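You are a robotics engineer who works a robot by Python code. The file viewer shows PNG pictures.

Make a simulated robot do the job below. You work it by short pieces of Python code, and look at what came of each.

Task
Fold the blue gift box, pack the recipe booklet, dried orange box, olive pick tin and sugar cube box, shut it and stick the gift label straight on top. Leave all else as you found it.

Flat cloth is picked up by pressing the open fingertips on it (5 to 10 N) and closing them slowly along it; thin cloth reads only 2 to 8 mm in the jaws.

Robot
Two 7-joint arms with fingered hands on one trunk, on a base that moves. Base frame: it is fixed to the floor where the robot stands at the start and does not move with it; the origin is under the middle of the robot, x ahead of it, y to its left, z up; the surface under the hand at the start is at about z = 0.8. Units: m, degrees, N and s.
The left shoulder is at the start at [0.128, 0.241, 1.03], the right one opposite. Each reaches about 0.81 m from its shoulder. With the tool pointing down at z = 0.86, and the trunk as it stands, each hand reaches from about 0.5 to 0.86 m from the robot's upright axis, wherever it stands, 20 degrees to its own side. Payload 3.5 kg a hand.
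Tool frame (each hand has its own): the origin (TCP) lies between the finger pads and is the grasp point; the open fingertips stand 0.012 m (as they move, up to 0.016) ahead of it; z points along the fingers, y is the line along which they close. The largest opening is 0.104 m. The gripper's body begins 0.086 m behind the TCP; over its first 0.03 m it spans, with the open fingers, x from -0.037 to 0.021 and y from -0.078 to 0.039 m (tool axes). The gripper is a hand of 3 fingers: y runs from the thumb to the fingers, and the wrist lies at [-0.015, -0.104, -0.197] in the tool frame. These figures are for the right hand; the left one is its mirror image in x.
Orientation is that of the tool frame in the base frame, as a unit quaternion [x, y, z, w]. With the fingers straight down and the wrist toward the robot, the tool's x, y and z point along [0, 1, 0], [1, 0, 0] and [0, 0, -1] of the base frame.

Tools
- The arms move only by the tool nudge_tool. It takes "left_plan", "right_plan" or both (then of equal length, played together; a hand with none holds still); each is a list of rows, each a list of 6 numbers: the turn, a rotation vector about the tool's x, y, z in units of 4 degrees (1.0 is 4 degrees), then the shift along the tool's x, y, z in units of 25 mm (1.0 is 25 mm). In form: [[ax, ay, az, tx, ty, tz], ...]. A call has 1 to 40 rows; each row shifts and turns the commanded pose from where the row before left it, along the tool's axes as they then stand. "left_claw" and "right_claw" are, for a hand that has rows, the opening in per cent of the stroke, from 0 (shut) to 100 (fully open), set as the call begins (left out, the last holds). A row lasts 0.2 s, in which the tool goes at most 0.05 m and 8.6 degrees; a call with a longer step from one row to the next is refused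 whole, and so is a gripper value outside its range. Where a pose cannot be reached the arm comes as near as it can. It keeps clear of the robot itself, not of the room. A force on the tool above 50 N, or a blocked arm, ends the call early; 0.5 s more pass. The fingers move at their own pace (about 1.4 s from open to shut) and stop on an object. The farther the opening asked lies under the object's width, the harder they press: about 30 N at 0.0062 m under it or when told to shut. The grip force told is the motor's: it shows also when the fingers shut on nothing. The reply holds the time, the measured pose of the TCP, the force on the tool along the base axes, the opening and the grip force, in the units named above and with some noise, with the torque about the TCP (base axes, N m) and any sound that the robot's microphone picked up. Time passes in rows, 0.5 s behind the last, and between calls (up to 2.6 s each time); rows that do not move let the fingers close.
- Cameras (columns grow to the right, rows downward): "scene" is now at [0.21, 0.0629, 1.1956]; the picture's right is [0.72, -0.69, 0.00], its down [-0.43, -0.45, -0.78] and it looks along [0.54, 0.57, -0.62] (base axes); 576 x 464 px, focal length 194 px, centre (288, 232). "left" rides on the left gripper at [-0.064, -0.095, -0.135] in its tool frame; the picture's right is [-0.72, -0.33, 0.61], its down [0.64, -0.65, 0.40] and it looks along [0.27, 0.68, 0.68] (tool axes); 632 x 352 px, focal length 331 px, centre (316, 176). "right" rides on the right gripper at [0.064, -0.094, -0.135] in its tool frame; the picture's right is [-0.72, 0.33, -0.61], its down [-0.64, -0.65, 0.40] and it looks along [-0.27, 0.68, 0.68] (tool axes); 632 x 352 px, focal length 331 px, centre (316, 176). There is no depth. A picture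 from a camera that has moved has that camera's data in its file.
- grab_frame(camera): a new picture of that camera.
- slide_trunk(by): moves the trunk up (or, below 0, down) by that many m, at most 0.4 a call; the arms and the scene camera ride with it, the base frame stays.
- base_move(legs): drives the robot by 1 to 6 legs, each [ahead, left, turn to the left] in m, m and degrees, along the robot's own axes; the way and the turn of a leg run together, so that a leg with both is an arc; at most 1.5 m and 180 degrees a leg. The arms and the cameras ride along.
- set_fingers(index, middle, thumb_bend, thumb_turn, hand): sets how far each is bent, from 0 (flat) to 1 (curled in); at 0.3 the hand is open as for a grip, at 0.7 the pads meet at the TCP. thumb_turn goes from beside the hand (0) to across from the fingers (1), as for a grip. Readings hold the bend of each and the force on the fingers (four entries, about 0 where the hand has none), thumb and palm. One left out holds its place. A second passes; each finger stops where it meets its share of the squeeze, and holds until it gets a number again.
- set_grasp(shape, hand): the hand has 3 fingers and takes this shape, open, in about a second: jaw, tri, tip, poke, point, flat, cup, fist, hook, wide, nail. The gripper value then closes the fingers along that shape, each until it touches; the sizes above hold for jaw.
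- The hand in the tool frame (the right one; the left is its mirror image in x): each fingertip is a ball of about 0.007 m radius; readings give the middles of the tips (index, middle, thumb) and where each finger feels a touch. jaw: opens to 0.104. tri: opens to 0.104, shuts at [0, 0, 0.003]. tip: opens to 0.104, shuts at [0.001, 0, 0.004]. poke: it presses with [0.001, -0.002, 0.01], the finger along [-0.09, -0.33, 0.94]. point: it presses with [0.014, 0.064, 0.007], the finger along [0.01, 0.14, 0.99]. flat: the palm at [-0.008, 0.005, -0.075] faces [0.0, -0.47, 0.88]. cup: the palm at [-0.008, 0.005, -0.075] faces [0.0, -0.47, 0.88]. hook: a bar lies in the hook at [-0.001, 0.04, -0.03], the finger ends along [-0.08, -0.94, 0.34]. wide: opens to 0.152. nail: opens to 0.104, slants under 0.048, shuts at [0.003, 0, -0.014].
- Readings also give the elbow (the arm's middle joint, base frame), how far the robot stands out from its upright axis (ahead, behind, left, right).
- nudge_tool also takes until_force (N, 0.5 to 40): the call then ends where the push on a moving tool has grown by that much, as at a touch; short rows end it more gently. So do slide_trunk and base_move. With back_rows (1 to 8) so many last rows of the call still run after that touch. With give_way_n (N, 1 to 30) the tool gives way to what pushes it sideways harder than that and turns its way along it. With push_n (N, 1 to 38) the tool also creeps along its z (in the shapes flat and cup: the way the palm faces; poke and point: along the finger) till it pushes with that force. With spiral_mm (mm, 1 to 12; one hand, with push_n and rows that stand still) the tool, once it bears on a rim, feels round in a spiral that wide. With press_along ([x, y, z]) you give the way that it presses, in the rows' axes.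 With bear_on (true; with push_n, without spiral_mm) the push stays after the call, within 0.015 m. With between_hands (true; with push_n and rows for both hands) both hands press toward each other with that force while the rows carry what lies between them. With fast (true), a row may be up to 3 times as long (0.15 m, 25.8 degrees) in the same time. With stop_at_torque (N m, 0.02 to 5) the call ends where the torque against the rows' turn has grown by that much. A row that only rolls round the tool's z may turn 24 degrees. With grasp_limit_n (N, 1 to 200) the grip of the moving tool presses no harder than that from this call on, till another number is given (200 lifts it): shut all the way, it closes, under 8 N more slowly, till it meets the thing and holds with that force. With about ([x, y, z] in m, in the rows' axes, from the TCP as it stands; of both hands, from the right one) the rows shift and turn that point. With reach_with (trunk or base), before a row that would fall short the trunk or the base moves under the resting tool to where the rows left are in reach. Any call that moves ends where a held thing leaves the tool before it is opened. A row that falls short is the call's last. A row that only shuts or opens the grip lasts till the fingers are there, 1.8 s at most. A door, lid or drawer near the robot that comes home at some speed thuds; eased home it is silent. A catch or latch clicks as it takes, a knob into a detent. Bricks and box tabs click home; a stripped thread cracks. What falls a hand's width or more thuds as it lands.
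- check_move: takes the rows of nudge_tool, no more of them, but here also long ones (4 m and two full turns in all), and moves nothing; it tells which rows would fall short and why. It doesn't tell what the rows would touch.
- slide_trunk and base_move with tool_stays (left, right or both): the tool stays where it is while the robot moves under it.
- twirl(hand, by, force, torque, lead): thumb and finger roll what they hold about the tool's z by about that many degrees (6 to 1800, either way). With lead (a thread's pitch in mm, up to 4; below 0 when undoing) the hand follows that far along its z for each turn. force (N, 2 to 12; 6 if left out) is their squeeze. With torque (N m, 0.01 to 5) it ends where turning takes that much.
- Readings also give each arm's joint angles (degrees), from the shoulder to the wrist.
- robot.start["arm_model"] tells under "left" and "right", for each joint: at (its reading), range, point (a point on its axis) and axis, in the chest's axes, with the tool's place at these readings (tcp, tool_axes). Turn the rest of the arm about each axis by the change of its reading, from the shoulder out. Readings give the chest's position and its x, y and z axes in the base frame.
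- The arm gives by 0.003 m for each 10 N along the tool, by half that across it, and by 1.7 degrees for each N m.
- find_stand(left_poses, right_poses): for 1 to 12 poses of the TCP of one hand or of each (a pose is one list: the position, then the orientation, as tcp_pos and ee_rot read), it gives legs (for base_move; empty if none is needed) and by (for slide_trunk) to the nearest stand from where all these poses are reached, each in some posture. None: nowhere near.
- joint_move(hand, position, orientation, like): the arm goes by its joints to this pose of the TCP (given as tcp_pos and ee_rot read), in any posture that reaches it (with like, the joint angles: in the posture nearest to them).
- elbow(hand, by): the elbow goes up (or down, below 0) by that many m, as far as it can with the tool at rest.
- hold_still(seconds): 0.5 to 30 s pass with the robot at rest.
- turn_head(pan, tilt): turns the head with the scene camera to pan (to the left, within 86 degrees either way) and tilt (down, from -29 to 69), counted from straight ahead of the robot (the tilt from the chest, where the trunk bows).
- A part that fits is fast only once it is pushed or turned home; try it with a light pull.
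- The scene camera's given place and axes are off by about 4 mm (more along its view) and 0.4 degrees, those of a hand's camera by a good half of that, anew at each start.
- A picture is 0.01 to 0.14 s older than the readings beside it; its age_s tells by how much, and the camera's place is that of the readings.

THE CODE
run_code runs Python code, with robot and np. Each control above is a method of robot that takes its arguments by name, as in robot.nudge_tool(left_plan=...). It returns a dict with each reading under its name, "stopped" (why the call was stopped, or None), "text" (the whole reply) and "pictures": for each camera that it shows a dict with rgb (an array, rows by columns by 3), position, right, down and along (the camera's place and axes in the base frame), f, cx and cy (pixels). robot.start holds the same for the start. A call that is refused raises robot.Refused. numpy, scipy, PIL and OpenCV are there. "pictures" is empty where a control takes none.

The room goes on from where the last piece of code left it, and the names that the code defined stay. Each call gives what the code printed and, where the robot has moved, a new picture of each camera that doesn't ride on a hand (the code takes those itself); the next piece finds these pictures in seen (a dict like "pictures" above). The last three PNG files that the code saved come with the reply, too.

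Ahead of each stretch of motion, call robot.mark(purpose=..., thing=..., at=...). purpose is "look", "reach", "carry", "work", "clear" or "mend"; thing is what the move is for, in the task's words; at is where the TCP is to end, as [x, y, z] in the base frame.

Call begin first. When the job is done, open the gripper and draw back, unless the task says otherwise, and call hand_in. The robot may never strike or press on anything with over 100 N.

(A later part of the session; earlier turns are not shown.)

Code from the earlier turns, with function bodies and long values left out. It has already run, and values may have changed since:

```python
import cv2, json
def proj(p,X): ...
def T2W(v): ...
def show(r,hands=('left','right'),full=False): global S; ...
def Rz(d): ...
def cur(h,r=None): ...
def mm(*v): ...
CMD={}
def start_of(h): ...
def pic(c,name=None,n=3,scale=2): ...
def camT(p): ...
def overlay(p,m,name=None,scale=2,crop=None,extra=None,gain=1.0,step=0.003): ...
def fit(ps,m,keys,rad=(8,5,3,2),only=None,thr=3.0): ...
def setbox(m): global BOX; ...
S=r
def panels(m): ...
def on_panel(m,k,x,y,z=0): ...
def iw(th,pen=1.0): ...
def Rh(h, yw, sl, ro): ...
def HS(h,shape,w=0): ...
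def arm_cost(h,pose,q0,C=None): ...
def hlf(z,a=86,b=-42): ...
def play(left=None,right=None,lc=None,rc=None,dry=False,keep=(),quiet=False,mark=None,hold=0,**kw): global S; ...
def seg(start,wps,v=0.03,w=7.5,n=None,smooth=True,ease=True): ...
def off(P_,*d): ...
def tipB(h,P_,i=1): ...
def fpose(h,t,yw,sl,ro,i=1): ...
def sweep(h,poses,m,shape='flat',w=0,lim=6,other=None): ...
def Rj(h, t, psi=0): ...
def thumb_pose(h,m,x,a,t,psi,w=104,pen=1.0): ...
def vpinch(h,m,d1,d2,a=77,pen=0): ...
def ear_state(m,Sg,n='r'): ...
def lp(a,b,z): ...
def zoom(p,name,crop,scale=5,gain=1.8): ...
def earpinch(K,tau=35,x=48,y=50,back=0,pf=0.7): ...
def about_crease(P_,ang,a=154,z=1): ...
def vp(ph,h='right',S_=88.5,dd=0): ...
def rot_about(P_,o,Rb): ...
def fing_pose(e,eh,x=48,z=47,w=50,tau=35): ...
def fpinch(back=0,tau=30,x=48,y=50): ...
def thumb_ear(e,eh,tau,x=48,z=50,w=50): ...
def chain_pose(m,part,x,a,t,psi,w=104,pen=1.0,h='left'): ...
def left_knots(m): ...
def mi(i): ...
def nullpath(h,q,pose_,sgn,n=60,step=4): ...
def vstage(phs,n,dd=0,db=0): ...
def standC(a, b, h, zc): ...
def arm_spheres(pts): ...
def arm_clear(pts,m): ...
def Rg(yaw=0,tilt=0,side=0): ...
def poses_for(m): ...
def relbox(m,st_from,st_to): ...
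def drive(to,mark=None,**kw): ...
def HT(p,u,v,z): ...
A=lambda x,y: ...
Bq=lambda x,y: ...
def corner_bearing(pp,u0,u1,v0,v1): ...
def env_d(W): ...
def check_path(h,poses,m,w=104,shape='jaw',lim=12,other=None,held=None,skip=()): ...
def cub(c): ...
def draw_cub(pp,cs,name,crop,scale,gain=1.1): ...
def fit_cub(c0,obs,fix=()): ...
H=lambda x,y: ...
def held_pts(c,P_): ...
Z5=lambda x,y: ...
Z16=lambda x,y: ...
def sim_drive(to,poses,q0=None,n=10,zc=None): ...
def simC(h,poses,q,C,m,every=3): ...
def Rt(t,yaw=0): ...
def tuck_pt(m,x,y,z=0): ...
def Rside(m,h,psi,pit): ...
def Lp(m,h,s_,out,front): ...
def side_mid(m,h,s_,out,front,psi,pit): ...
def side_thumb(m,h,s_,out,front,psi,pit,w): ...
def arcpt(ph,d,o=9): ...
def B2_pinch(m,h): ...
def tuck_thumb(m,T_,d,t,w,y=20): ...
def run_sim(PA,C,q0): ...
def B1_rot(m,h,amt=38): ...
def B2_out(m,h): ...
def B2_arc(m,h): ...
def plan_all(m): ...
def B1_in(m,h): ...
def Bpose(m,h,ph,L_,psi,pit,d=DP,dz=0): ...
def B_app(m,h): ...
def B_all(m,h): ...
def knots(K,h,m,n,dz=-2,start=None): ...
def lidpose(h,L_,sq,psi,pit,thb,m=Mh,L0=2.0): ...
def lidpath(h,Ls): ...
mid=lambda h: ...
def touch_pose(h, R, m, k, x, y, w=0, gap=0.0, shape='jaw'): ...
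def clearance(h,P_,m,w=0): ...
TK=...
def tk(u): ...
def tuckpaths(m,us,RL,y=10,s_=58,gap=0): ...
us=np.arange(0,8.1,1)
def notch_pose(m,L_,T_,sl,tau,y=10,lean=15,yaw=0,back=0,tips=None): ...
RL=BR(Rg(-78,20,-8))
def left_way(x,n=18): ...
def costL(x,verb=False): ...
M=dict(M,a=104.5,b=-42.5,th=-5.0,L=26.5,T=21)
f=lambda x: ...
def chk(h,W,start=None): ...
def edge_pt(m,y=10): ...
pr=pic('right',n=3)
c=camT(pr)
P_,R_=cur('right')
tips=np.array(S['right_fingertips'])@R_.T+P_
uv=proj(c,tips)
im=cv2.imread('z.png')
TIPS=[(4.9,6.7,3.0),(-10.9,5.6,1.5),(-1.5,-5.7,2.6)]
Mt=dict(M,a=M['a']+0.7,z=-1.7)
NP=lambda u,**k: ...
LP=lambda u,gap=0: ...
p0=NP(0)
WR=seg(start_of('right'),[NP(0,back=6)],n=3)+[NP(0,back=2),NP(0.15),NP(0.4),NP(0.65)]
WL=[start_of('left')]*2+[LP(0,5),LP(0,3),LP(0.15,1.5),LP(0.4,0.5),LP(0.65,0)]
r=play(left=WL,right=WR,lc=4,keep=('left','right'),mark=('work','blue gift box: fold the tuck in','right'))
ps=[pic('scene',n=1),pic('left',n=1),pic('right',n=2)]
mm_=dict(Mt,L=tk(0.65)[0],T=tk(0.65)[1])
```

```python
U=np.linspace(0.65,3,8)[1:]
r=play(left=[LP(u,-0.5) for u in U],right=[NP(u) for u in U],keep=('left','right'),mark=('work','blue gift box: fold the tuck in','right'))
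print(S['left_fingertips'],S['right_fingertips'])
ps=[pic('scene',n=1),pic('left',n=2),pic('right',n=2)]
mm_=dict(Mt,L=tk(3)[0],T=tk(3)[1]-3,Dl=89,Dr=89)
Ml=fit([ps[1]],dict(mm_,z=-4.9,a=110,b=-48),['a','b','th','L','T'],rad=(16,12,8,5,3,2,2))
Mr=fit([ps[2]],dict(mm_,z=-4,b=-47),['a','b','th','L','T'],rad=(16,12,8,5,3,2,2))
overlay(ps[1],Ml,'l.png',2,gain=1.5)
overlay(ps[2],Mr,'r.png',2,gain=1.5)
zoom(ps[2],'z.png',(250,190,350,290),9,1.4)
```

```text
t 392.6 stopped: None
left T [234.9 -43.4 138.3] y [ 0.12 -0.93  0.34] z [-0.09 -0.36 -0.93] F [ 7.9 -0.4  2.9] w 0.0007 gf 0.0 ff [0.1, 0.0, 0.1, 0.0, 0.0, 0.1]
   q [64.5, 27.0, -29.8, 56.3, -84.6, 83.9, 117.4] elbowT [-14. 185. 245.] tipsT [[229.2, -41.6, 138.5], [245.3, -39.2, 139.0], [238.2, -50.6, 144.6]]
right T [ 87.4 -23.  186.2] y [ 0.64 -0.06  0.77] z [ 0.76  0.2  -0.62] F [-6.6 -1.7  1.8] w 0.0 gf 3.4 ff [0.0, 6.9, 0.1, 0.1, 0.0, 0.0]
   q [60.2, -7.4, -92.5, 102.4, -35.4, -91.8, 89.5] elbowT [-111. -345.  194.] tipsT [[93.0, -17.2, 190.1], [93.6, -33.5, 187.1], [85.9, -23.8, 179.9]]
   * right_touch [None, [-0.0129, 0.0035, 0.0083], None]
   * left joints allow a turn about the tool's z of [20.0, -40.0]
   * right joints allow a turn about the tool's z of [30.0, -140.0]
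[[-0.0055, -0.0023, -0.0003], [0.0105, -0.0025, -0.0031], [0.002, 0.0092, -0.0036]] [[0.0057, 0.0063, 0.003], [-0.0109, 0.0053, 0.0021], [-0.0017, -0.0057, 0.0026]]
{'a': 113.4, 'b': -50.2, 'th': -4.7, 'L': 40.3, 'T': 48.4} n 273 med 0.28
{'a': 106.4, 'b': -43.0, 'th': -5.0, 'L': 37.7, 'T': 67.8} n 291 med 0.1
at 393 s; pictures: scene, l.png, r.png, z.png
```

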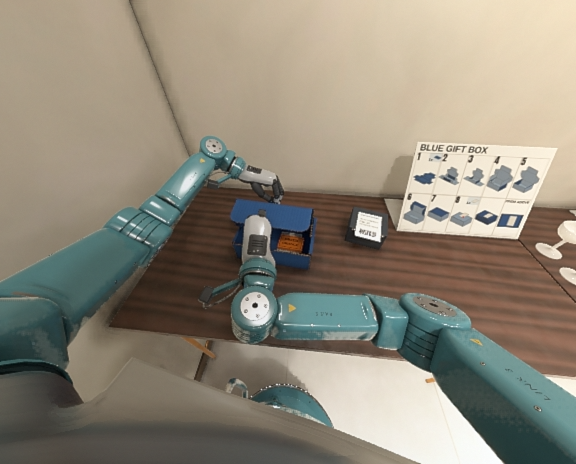

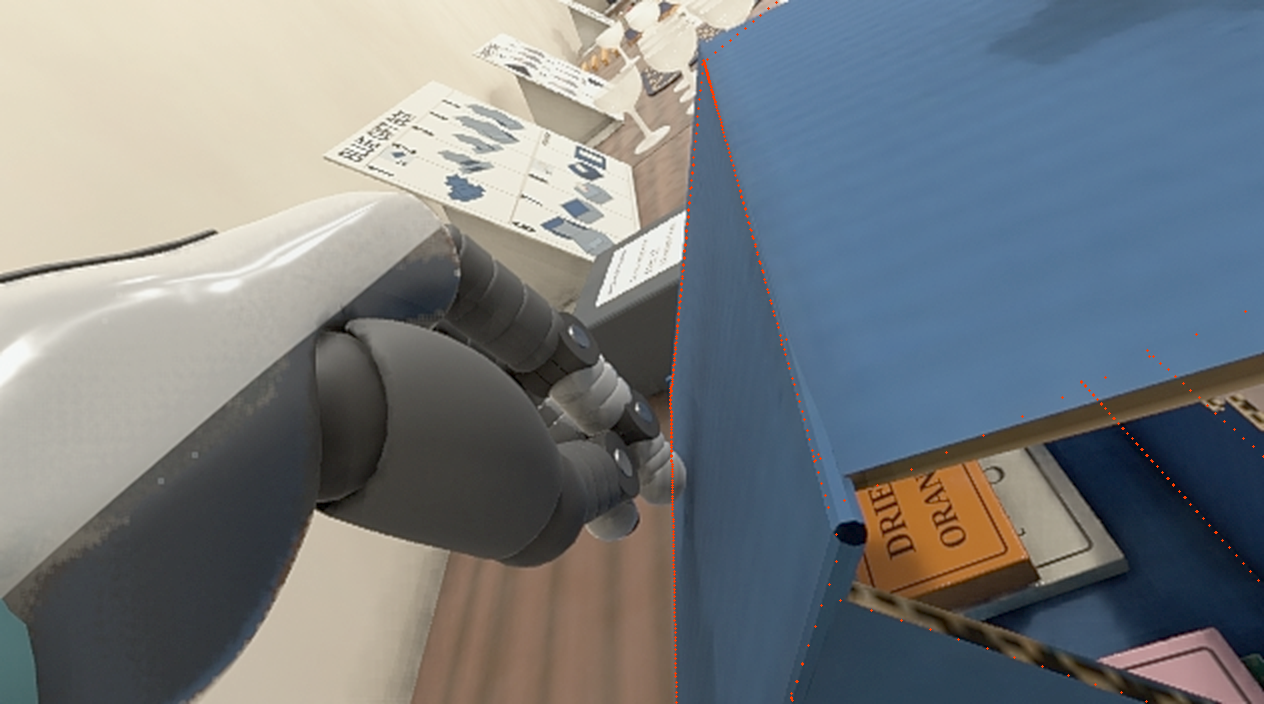

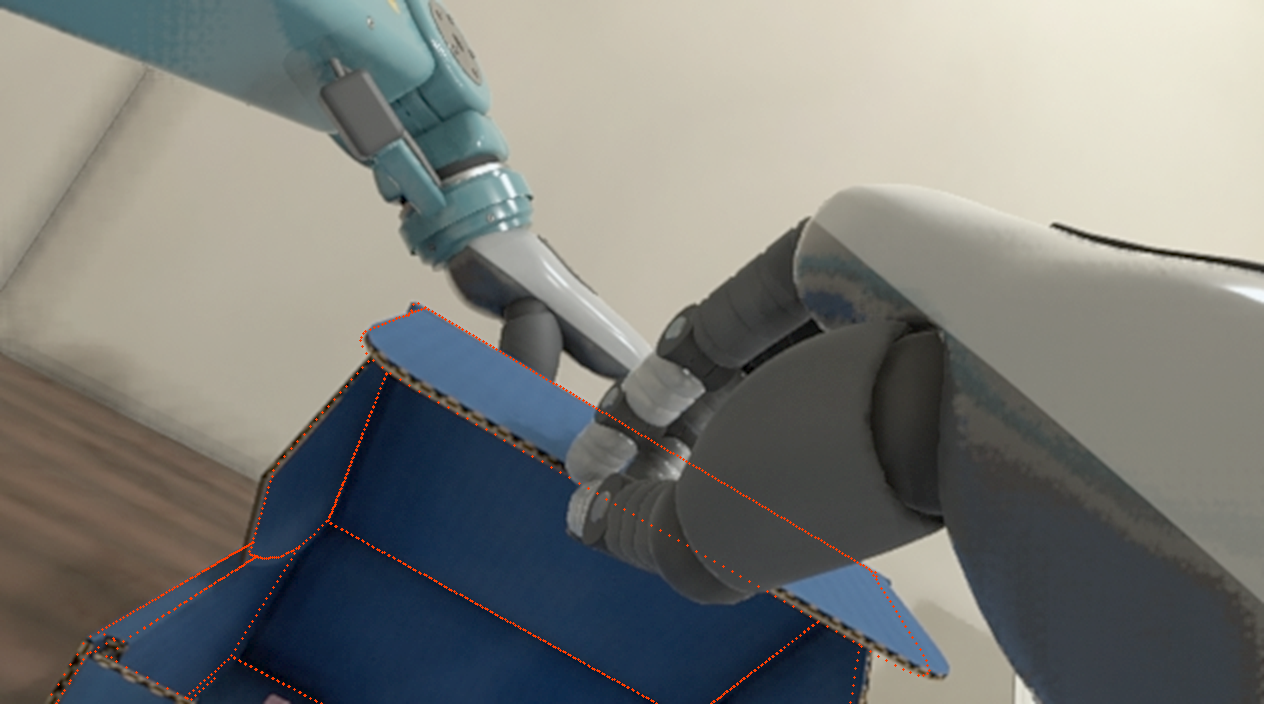

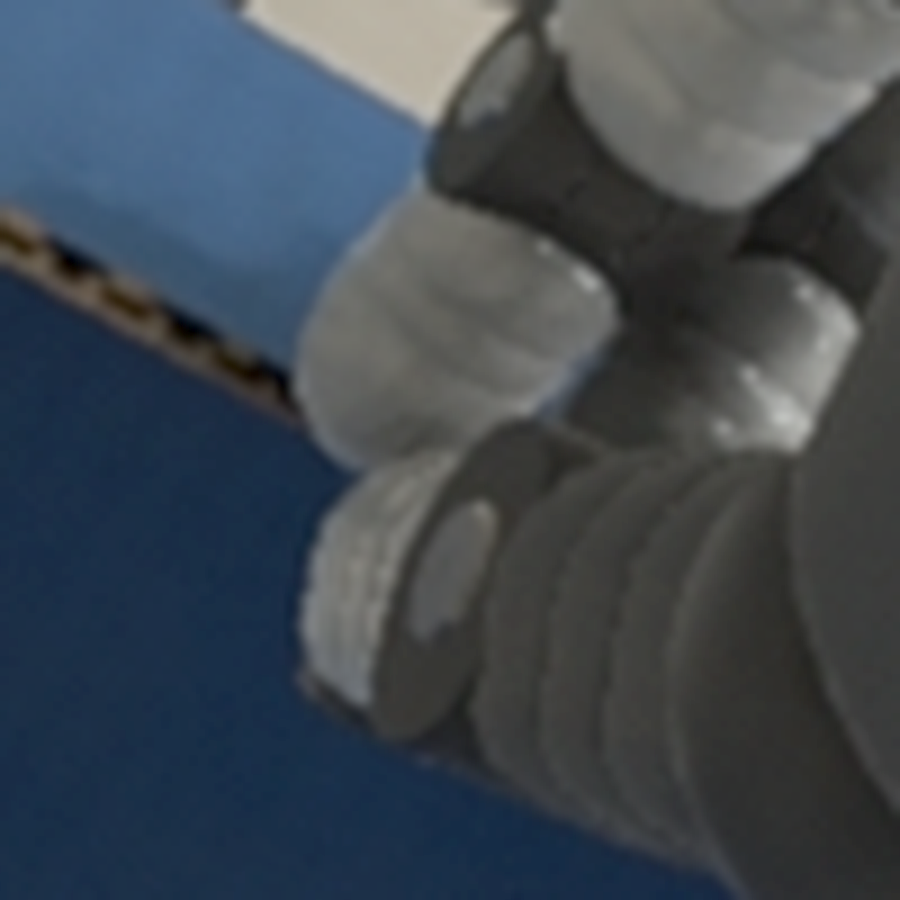

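```python
U=np.linspace(3,5.7,9)[1:]
r=play(left=[LP(u,-1.0) for u in U],right=[NP(u) for u in U],keep=('left','right'),mark=('work','blue gift box: fold the tuck in','right'))
print(S['left_fingertips'],S['right_fingertips'])
ps=[pic('scene',n=2),pic('left',n=2),pic('right',n=2)]
mm_=dict(Mt,L=tk(5.7)[0]-2,T=tk(5.7)[1],Dl=89,Dr=89)
Ml=fit([ps[1]],dict(mm_,z=-4.9,a=112,b=-49),['a','b','th','L','T'],rad=(16,12,8,5,3,2,2))
Mr=fit([ps[2]],dict(mm_,z=-4,b=-44),['a','b','th','L','T'],rad=(16,12,8,5,3,2,2))
overlay(ps[1],Ml,'l.png',2,gain=1.5)
overlay(ps[2],Mr,'r.png',2,gain=1.5)
overlay(ps[0],dict(Mr,z=0),'s.png',6,(210,170,340,300),gain=1.5)
```

```text
t 395.0 stopped: None
left T [220.6 -42.7 127.5] y [ 0.12 -0.93  0.34] z [-0.1  -0.36 -0.93] F [ 0.9 -0.2  1.7] w 0.0007 gf 0.1 ff [0.0, 0.0, 0.1, 0.0, 0.0, 0.0]
   q [61.0, 28.6, -29.5, 61.4, -84.2, 82.9, 119.0] elbowT [-27. 193. 233.] tipsT [[214.9, -40.9, 127.7], [231.0, -38.5, 128.2], [224.0, -49.9, 133.8]]
right T [103.1 -24.6 124.2] y [ 0.61 -0.05  0.79] z [ 0.78  0.19 -0.59] F [-3.2 -0.1  0.3] w 0.0 gf 1.7 ff [0.8, 2.8, 0.0, 0.0, 0.1, 0.1]
   q [50.9, -6.1, -92.3, 91.4, -46.9, -81.0, 95.1] elbowT [-141. -348.  155.] tipsT [[107.3, -17.6, 127.2], [107.8, -35.1, 124.5], [100.7, -24.3, 116.1]]
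   * right_touch [[0.0018, 0.0039, 0.0072], [-0.0134, 0.0, 0.0067], None]
   * left joints allow a turn about the tool's z of [30.0, -40.0]
   * right joints allow a turn about the tool's z of [20.0, -140.0]
[[-0.0055, -0.0023, -0.0003], [0.0105, -0.0025, -0.0031], [0.002, 0.0092, -0.0036]] [[0.0068, 0.0046, 0.0028], [-0.0108, 0.0036, 0.0015], [-0.0007, -0.0079, 0.003]]
{'a': 113.4, 'b': -60.8, 'th': -7.9, 'L': 55.2, 'T': 95.2} n 179 med 0.39
{'a': 112.5, 'b': -41.3, 'th': -5.1, 'L': 53.8, 'T': 114.6} n 259 med 0.31
at 395 s; pictures: scene, l.png, r.png, s.png
```

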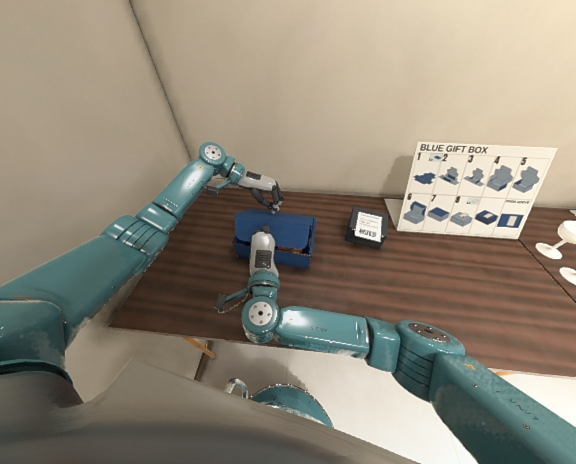

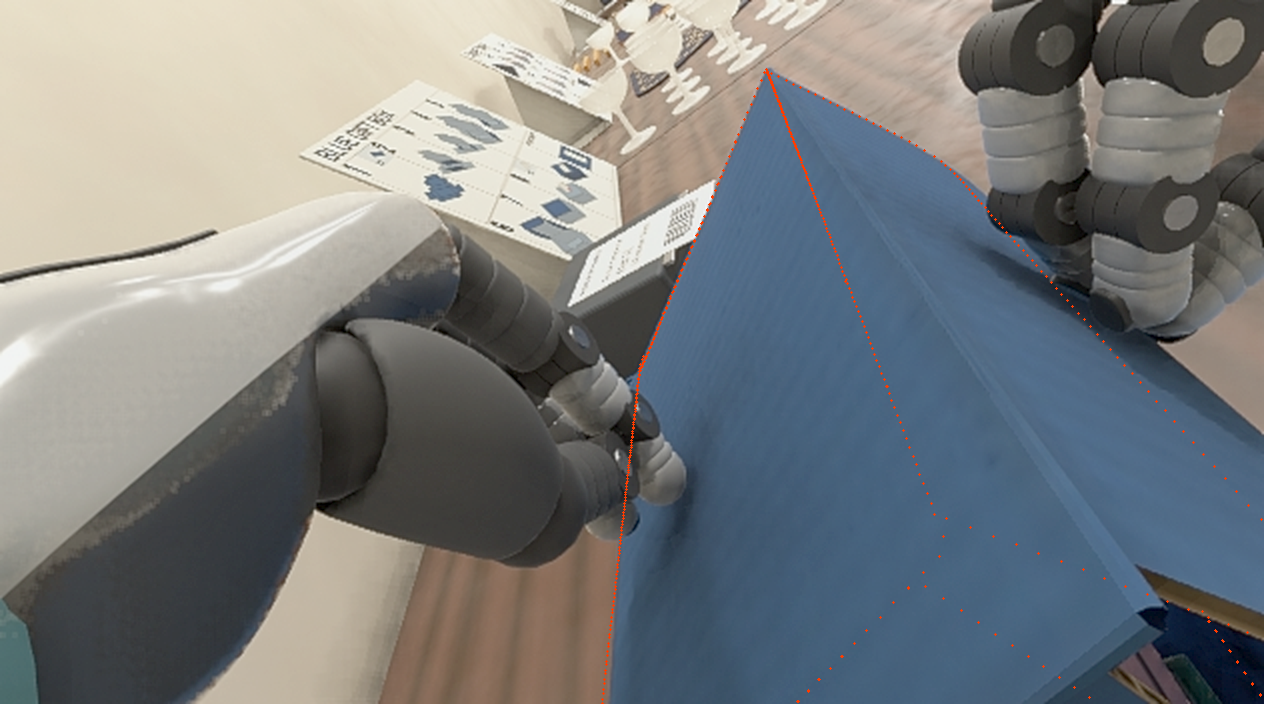

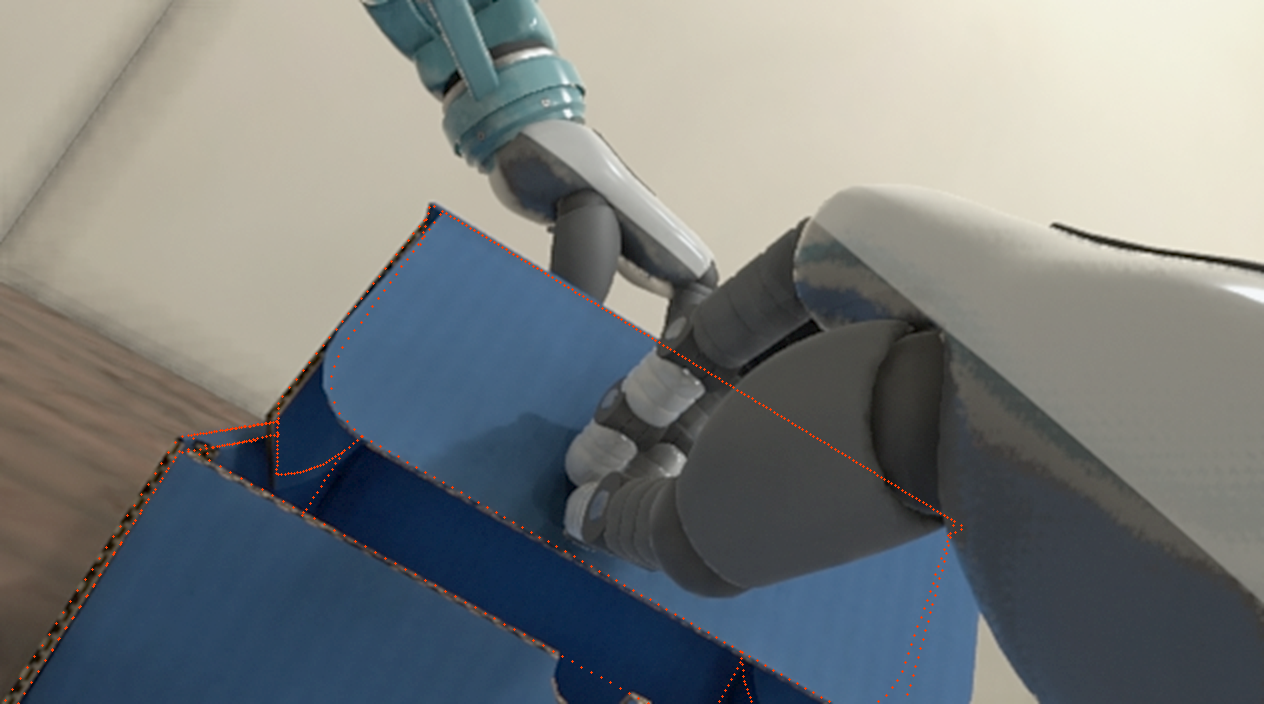

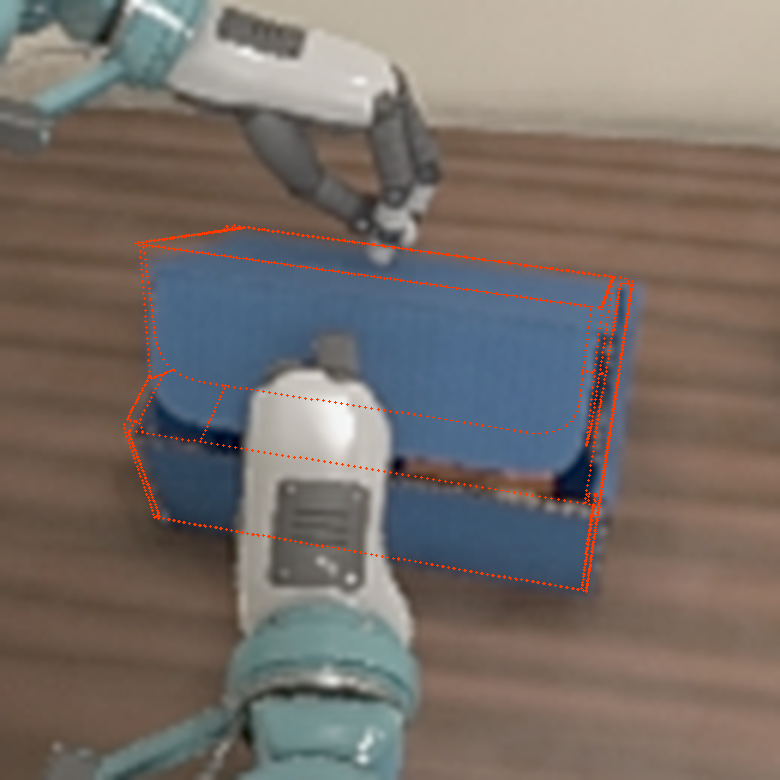

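```python
def tipx(m):
    v=Rz(-m['th'])@(on_panel(m,'T',74,0)-mm(m['a'],m['b'],m.get('z',0)))*1000; return np.round(v,1)
m0=dict(M,a=104,L=57,T=100,Dl=89,Dr=89)
Ms_=fit([ps[0]],m0,['a','b','th','L','T'],rad=(6,4,3,2,2)); print(tipx(Ms_))
Mr=fit([ps[2]],dict(m0,z=-2),['a','b','th','z','L','T'],rad=(12,8,5,3,2,2)); print(tipx(Mr))
Ma=fit(ps,dict(m0),['a','b','th','L','T'],rad=(12,8,5,3,2,2)); print(tipx(Ma))
overlay(ps[1],Ma,'l.png',2,gain=1.5)
overlay(ps[2],Mr,'r.png',2,gain=1.5)
overlay(ps[0],Ms_,'s.png',8,(220,195,330,280),gain=1.5)
```

```text
{'a': 109.2, 'b': -45.2, 'th': -5.6, 'L': 56.8, 'T': 97.0} n 865 med 0.14
[ -2.9   0.  101.1]
{'a': 102.2, 'b': -44.6, 'th': -4.9, 'z': -0.3, 'L': 55.9, 'T': 95.8} n 271 med 0.22
[ -3.9  -0.  104.3]
{'a': 106.5, 'b': -44.8, 'th': -3.6, 'L': 56.0, 'T': 98.5} n 1186 med 0.47
[ -0.8  -0.  102.6]
at 395 s; pictures: l.png, r.png, s.png
```

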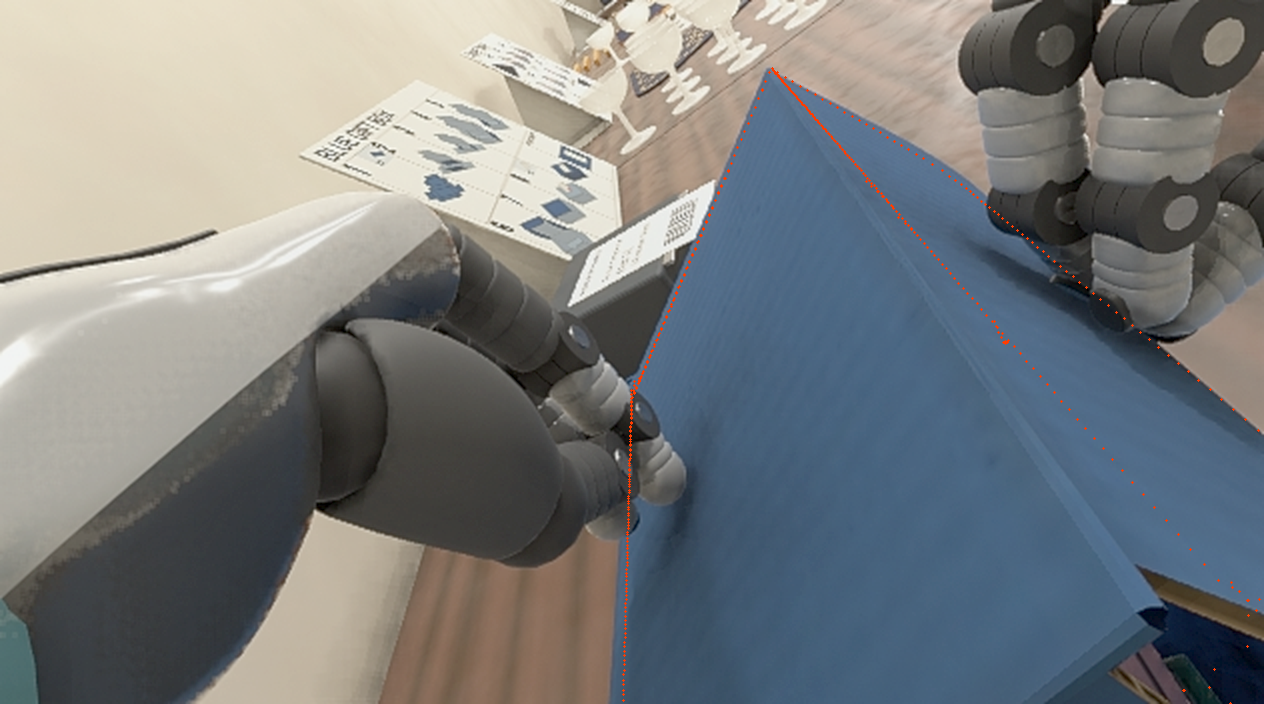

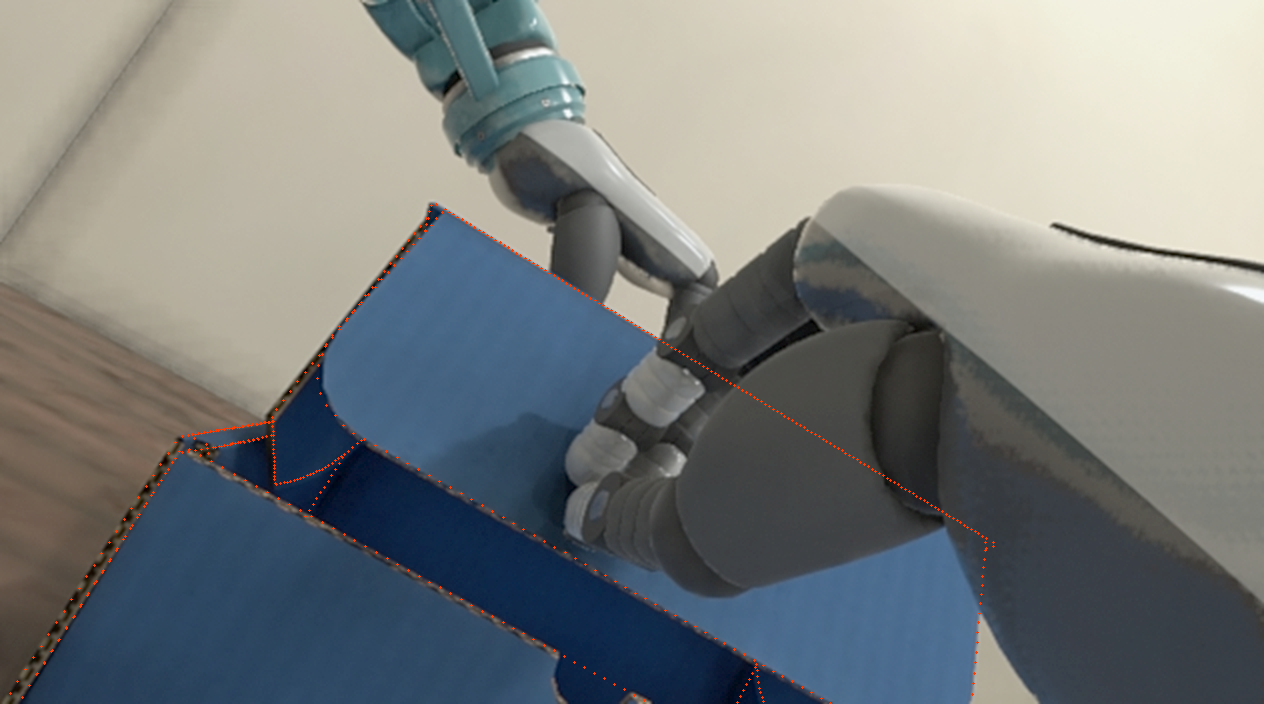

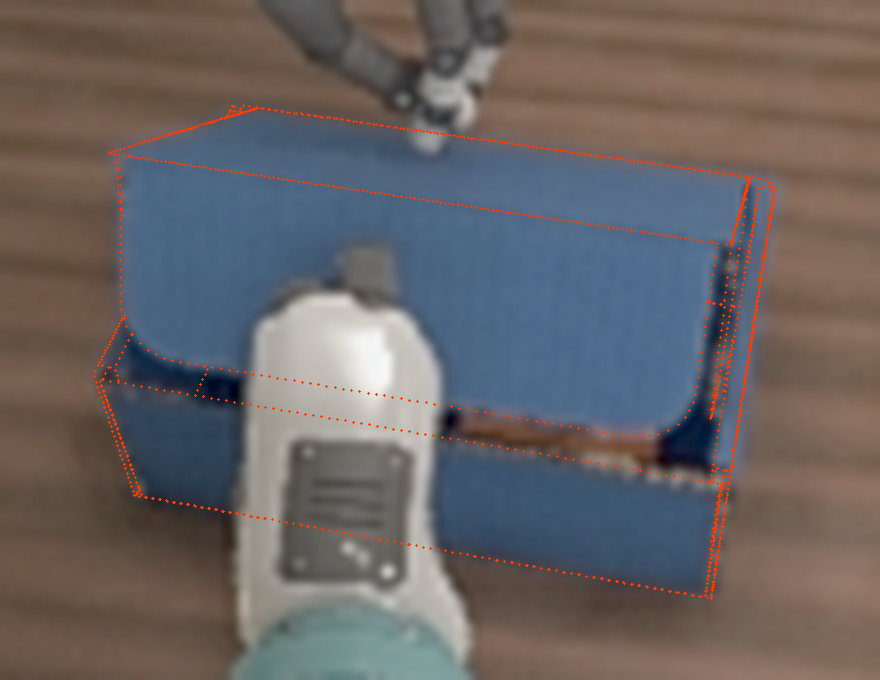

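```python
TK[8,2]=32
U=np.linspace(5.7,8,9)[1:]
offs=np.interp(U,[5.7,6.3,7.3,8],[0,6.5,6.5,5])
WR=[off(NP(u),o,0,0) for u,o in zip(U,offs)]
r=play(left=[LP(u,-1.5) for u in U],right=WR,keep=('left','right'),until_force=12,mark=('work','blue gift box: put the tuck inside the front wall','right'))
print(S['left_fingertips'],S['right_fingertips'])
ps=[pic('scene',n=2),pic('left',n=2),pic('right',n=2)]
m0=dict(M,a=104,b=-45,L=67,T=105,Dl=89,Dr=89)
Ms_=fit([ps[0]],dict(m0,a=109),['a','b','th','L','T'],rad=(6,4,3,2,2)); print(tipx(Ms_))
Mr=fit([ps[2]],dict(m0,z=-1),['a','b','th','z','L','T'],rad=(12,8,5,3,2,2)); print(tipx(Mr))
overlay(ps[1],Mr,'l.png',2,gain=1.5)
overlay(ps[2],Mr,'r.png',2,gain=1.5)
overlay(ps[0],Ms_,'s.png',8,(220,195,330,280),gain=1.5)
```

```text
t 397.2 stopped: None
left T [210.9 -40.8 117.4] y [ 0.11 -0.93  0.34] z [-0.09 -0.36 -0.93] F [4.3 0.3 4.9] w 0.0008 gf 0.0 ff [0.1, 0.0, 0.0, 0.0, 0.1, 0.0]
   q [58.5, 29.6, -29.3, 64.3, -84.0, 81.8, 119.4] elbowT [-33. 198. 222.] tipsT [[205.2, -38.9, 117.6], [221.3, -36.6, 118.1], [214.3, -47.9, 123.7]]
right T [108.2 -25.6 103.8] y [ 0.59 -0.05  0.81] z [ 0.8   0.18 -0.57] F [-4.  -1.1 -0.4] w 0.0 gf 2.9 ff [0.1, 6.2, 0.0, 0.0, 0.0, 0.0]
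   q [48.7, -6.2, -92.5, 86.8, -51.1, -78.2, 98.1] elbowT [-149. -350.  150.] tipsT [[112.7, -19.8, 106.8], [111.4, -36.6, 101.3], [107.1, -26.9, 95.1]]
   * right_touch [None, [-0.0136, 0.0023, 0.0057], None]
   * left joints allow a turn about the tool's z of [30.0, -40.0]
   * right joints allow a turn about the tool's z of [20.0, -140.0]
[[-0.0055, -0.0023, -0.0003], [0.0105, -0.0025, -0.0031], [0.002, 0.0092, -0.0036]] [[0.0056, 0.0048, 0.0029], [-0.0115, 0.0004, 0.002], [-0.0024, -0.0076, 0.0039]]
{'a': 112.9, 'b': -47.3, 'th': -4.7, 'L': 68.4, 'T': 103.0} n 930 med 0.12
[ 4.   0.  67.2]
{'a': 107.1, 'b': -47.3, 'th': -4.7, 'z': 0.1, 'L': 67.5, 'T': 102.0} n 203 med 0.23
[ 2.4  0.  69.8]
at 397 s; pictures: scene, l.png, r.png, s.png
```

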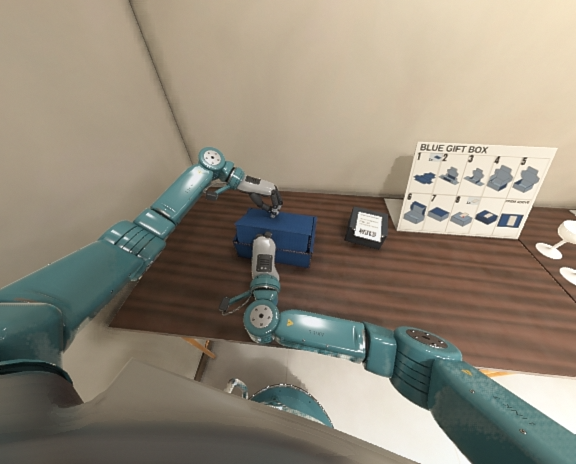

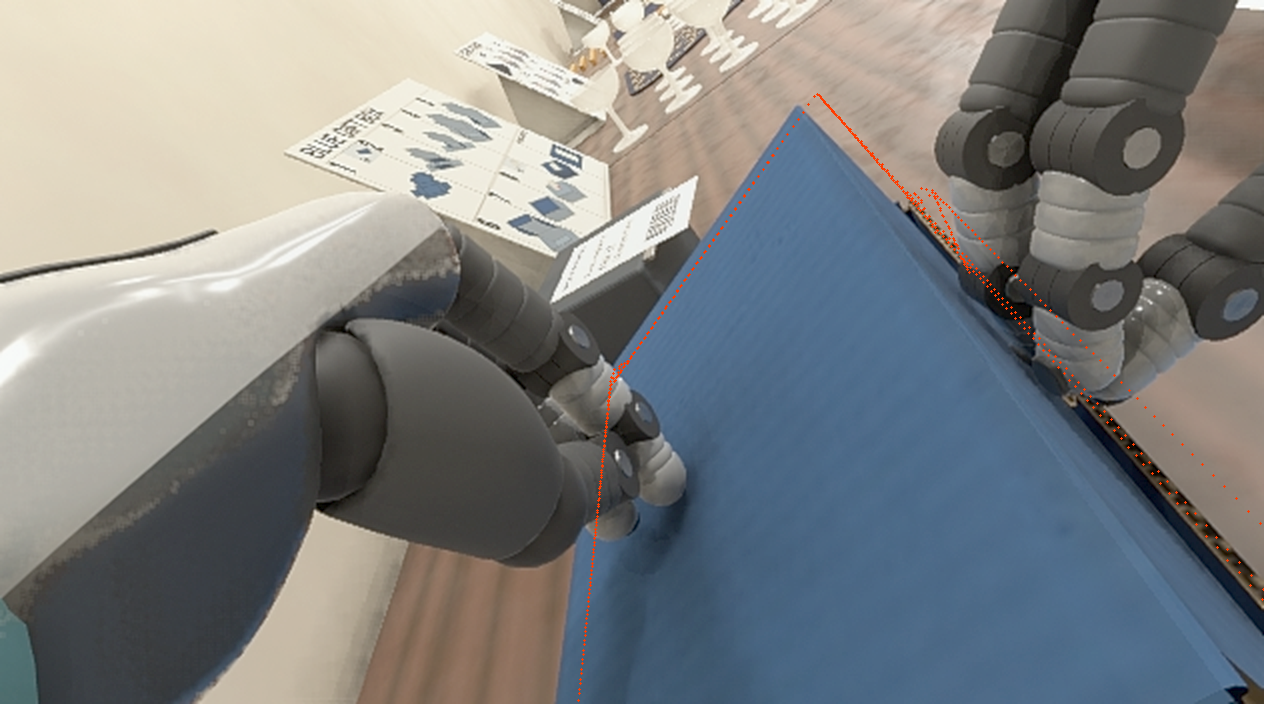

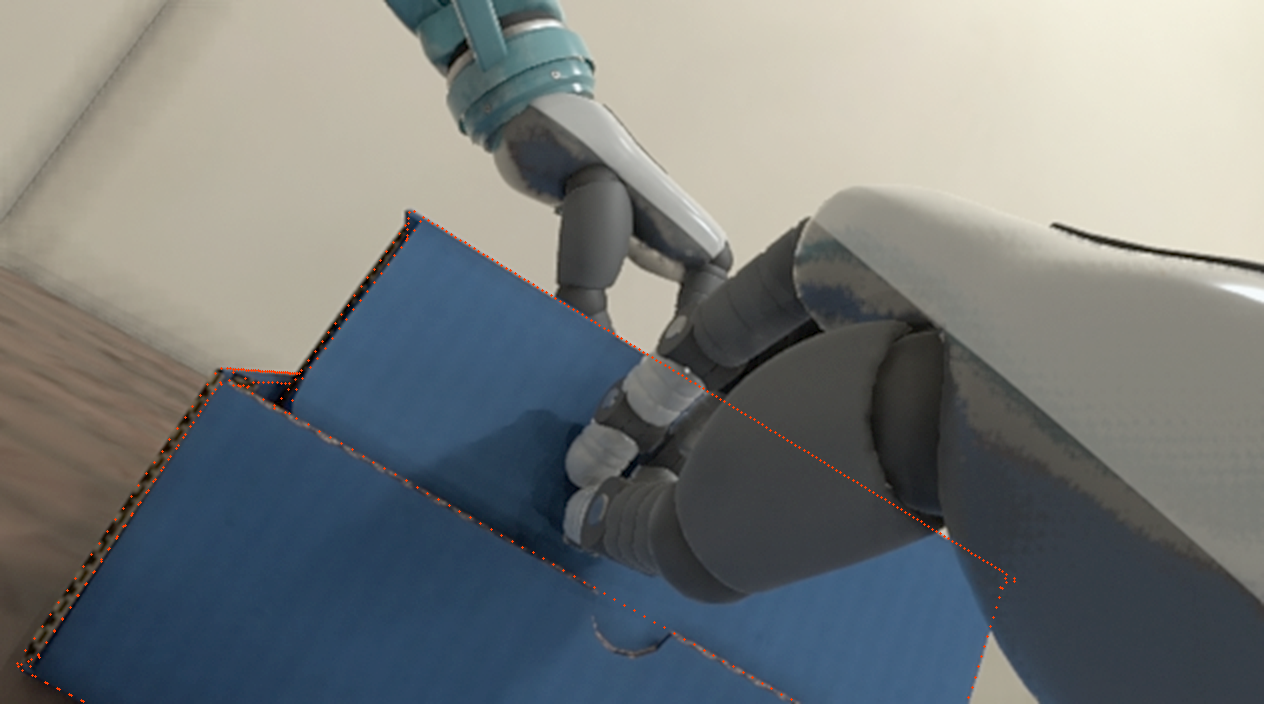

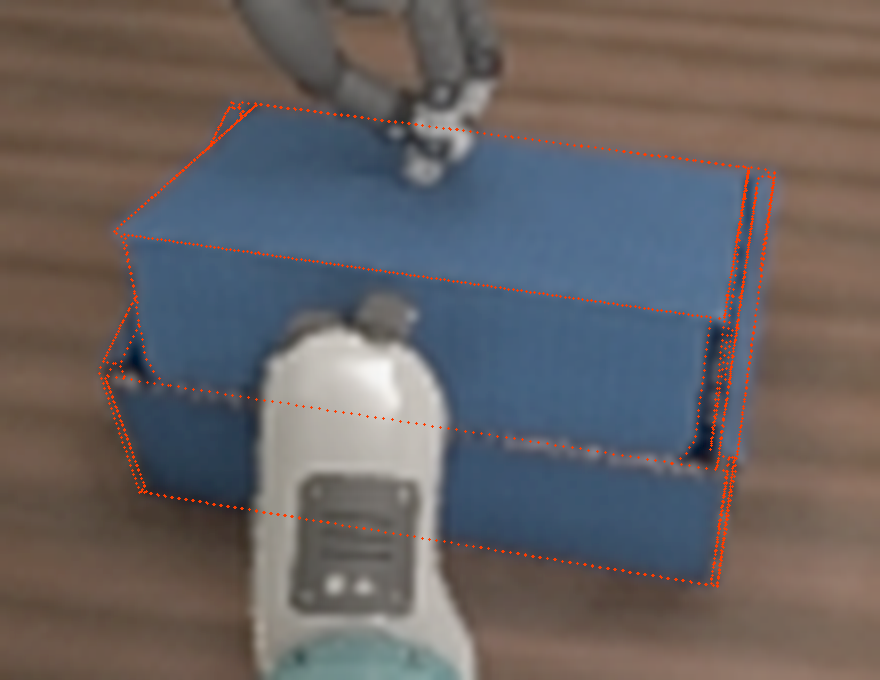

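```python
M=dict(M,a=108,b=-47,th=-4.7,L=68,T=102,Dl=89,Dr=89); setbox(M)
CL=CMD['left']; tipT=CL[0]+CL[1]@mm(-5.5,-2.3,-0.3)
x=np.linalg.inv(panels(M)[1]['L'])@np.r_[tipT*1000,1]; print(np.round(x,1))
def lpress(L_,extra=0):
    x2=x.copy(); x2[2]+=extra
    return (panels(dict(M,L=L_))[1]['L']@x2)[:3]/1000-CL[1]@mm(-5.5,-2.3,-0.3),CL[1]
Ls=[70,73.5,77,81,85,88.5,91.3,91.3]; ext=[0,0,0.3,0.6,0.9,1.2,1.5,2.5]
WL=[lpress(a,b) for a,b in zip(Ls,ext)]; print(np.round(WL[-1][0]*1000,1))
CR=CMD['right']
WR=[off(CR,-d,-d*d/60,d*0.35) for d in (4,9,14,19,23,27,31,34)]
r=play(left=WL,right=WR,keep=('left','right'),until_force=16,mark=('work','blue gift box: press the lid shut','left'))
ps=[pic('scene',n=2),pic('left',n=2),pic('right',n=2)]
m0=dict(M,L=90,T=90)
Ms_=fit([ps[0]],dict(m0,a=112),['a','b','th','L'],rad=(6,4,3,2,2))
Mr=fit([ps[2]],dict(m0,z=-1),['a','b','th','z','L'],rad=(12,8,5,3,2,2))
zoom(ps[1],'l.png',(0,0,632,352),2,1.5); zoom(ps[2],'r.png',(0,0,632,352),2,1.5)
overlay(ps[0],Ms_,'s.png',8,(220,195,330,280),gain=1.5)
```

```text
[68.  16.3 -9.4  1. ]
[202.5 -39.8  87.9]
t 399.5 stopped: None
left T [201.4 -40.9  90.8] y [ 0.11 -0.93  0.34] z [-0.09 -0.36 -0.93] F [-0.3  0.8  4.8] w 0.0006 gf 0.1 ff [0.0, 0.0, 0.0, 0.0, 0.0, 0.1]
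   q [54.9, 29.9, -29.4, 65.1, -84.0, 79.8, 117.0] elbowT [-41. 201. 211.] tipsT [[195.7, -39.0, 91.0], [211.8, -36.7, 91.5], [204.7, -48.0, 97.1]]
right T [ 73.4 -40.5 116.9] y [ 0.59 -0.05  0.81] z [ 0.8   0.18 -0.57] F [-0.3  0.2  0.4] w 0.0 gf 0.0 ff [0.0, 0.0, 0.0, 0.0, 0.1, 0.1]
   q [43.9, -2.1, -91.1, 97.4, -54.8, -80.6, 91.6] elbowT [-171. -362.  134.] tipsT [[77.9, -34.7, 119.9], [79.1, -50.8, 118.6], [71.8, -42.2, 110.7]]
   * left joints allow a turn about the tool's z of [40.0, -40.0]
   * right joints allow a turn about the tool's z of [20.0, -140.0]
{'a': 112.9, 'b': -47.1, 'th': -4.8, 'L': 92.0} n 921 med 0.15
{'a': 104.4, 'b': -46.4, 'th': -3.8, 'z': -0.5, 'L': 90.8} n 639 med 0.23
at 399 s; pictures: scene, l.png, r.png, s.png
```

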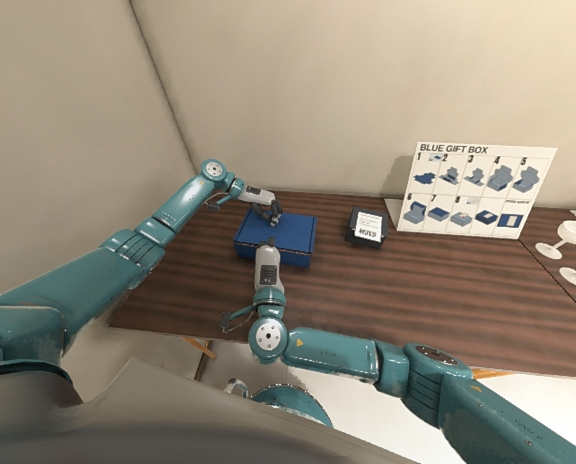

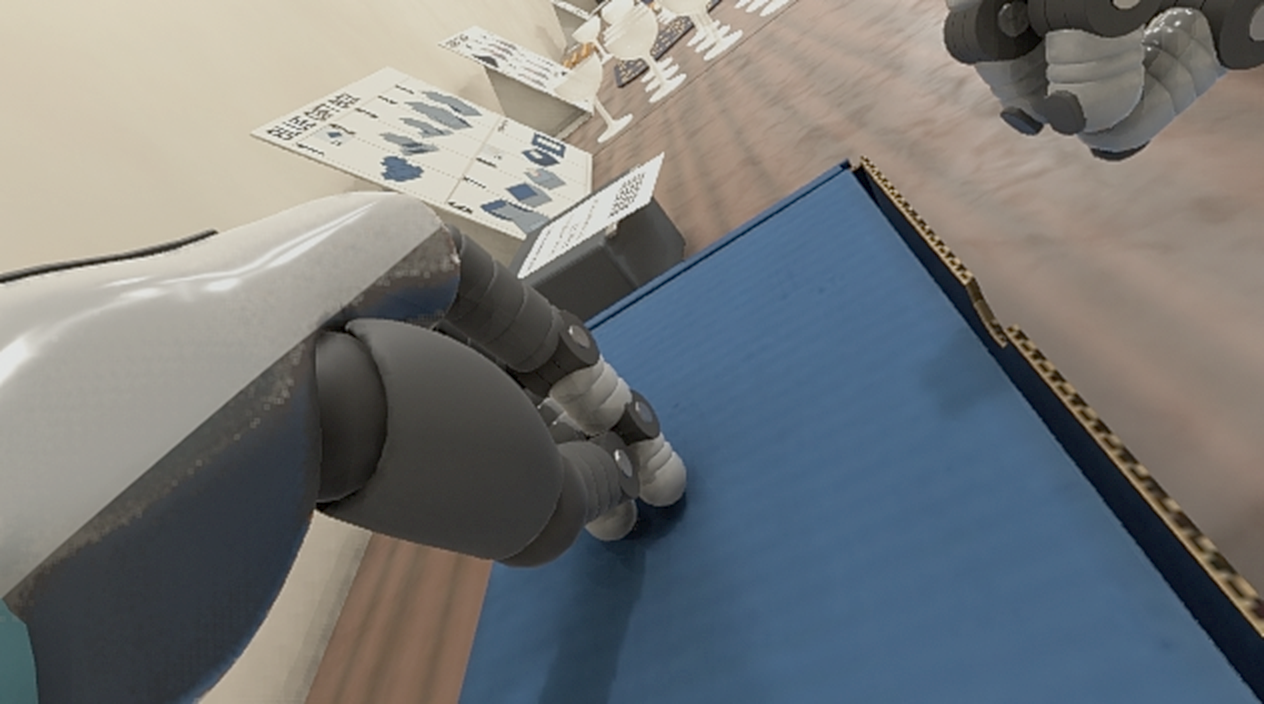

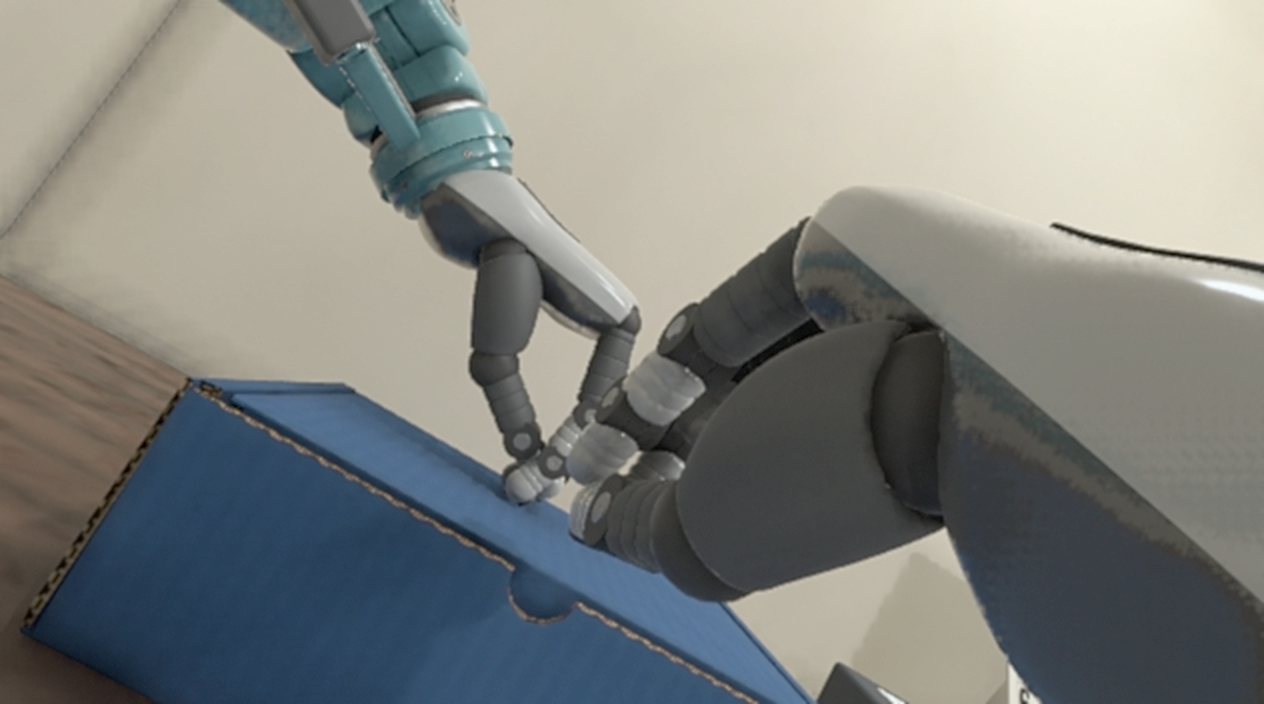

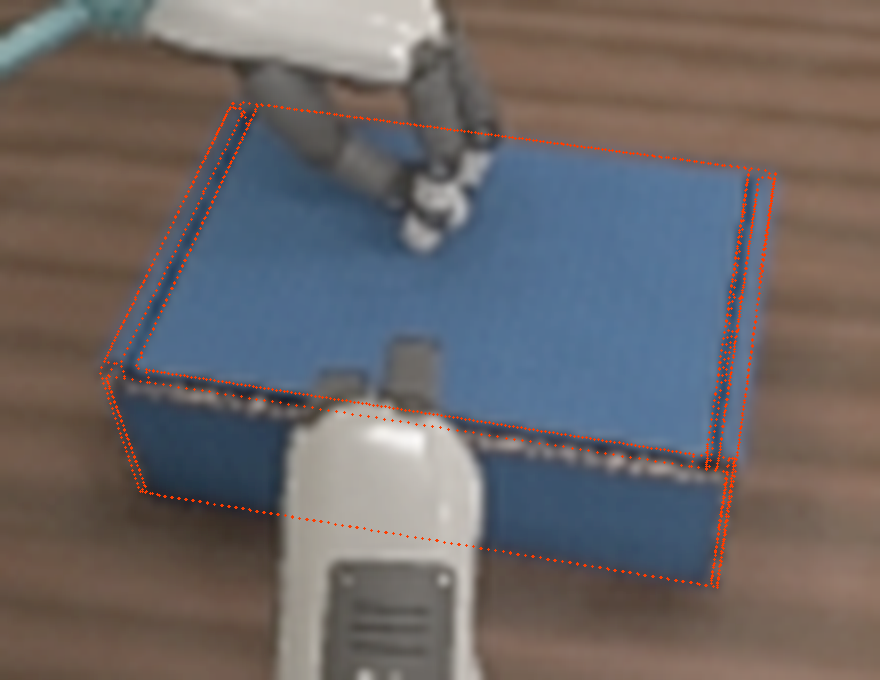

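```python
CL=CMD['left']
r=play(left=[off(CL,0,0,-d) for d in (1.5,3,4.5,6,7.5)],until_force=9,hold=2,keep=('left',),mark=('work','blue gift box: press the lid shut','left'))
ps=[pic('scene',n=2),pic('left',n=2),pic('right',n=2)]
Mr=fit([ps[2]],dict(Mr),['a','b','th','z','L'],rad=(8,5,3,2,2))
zoom(ps[1],'l.png',(0,0,632,352),2,1.5); zoom(ps[2],'r.png',(60,150,420,352),4,1.5)
```

```text
t 401.4 stopped: stopped in row 7 (left hand): the force on the tool changed by as much as was asked; the commanded pose now lies on the row's line, as far along as the tool got
left T [203.6 -41.3  88.7] y [ 0.11 -0.93  0.35] z [-0.09 -0.36 -0.93] F [-0.9 -0.   3.5] w 0.0012 gf 0.2 ff [0.0, 0.0, 0.0, 0.0, 0.0, 0.0]
   q [54.6, 29.9, -29.4, 65.1, -83.9, 79.3, 116.4] elbowT [-43. 200. 208.] tipsT [[197.9, -39.5, 88.8], [213.9, -37.1, 89.5], [206.9, -48.5, 95.0]]
   * left_mean force [-2.18, 1.31, 13.09]
   * right_mean force [0.19, 0.04, -0.01]
   * left joints allow a turn about the tool's z of [40.0, -40.0]
   * stopped in row 7 (left hand) the force on the tool changed by as much as was asked; the commanded pose now lies on the row's line, as far along as the tool got
{'a': 103.5, 'b': -46.3, 'th': -4.0, 'z': -1.1, 'L': 92.1} n 644 med 0.21
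at 401 s; pictures: scene, l.png, r.png
```

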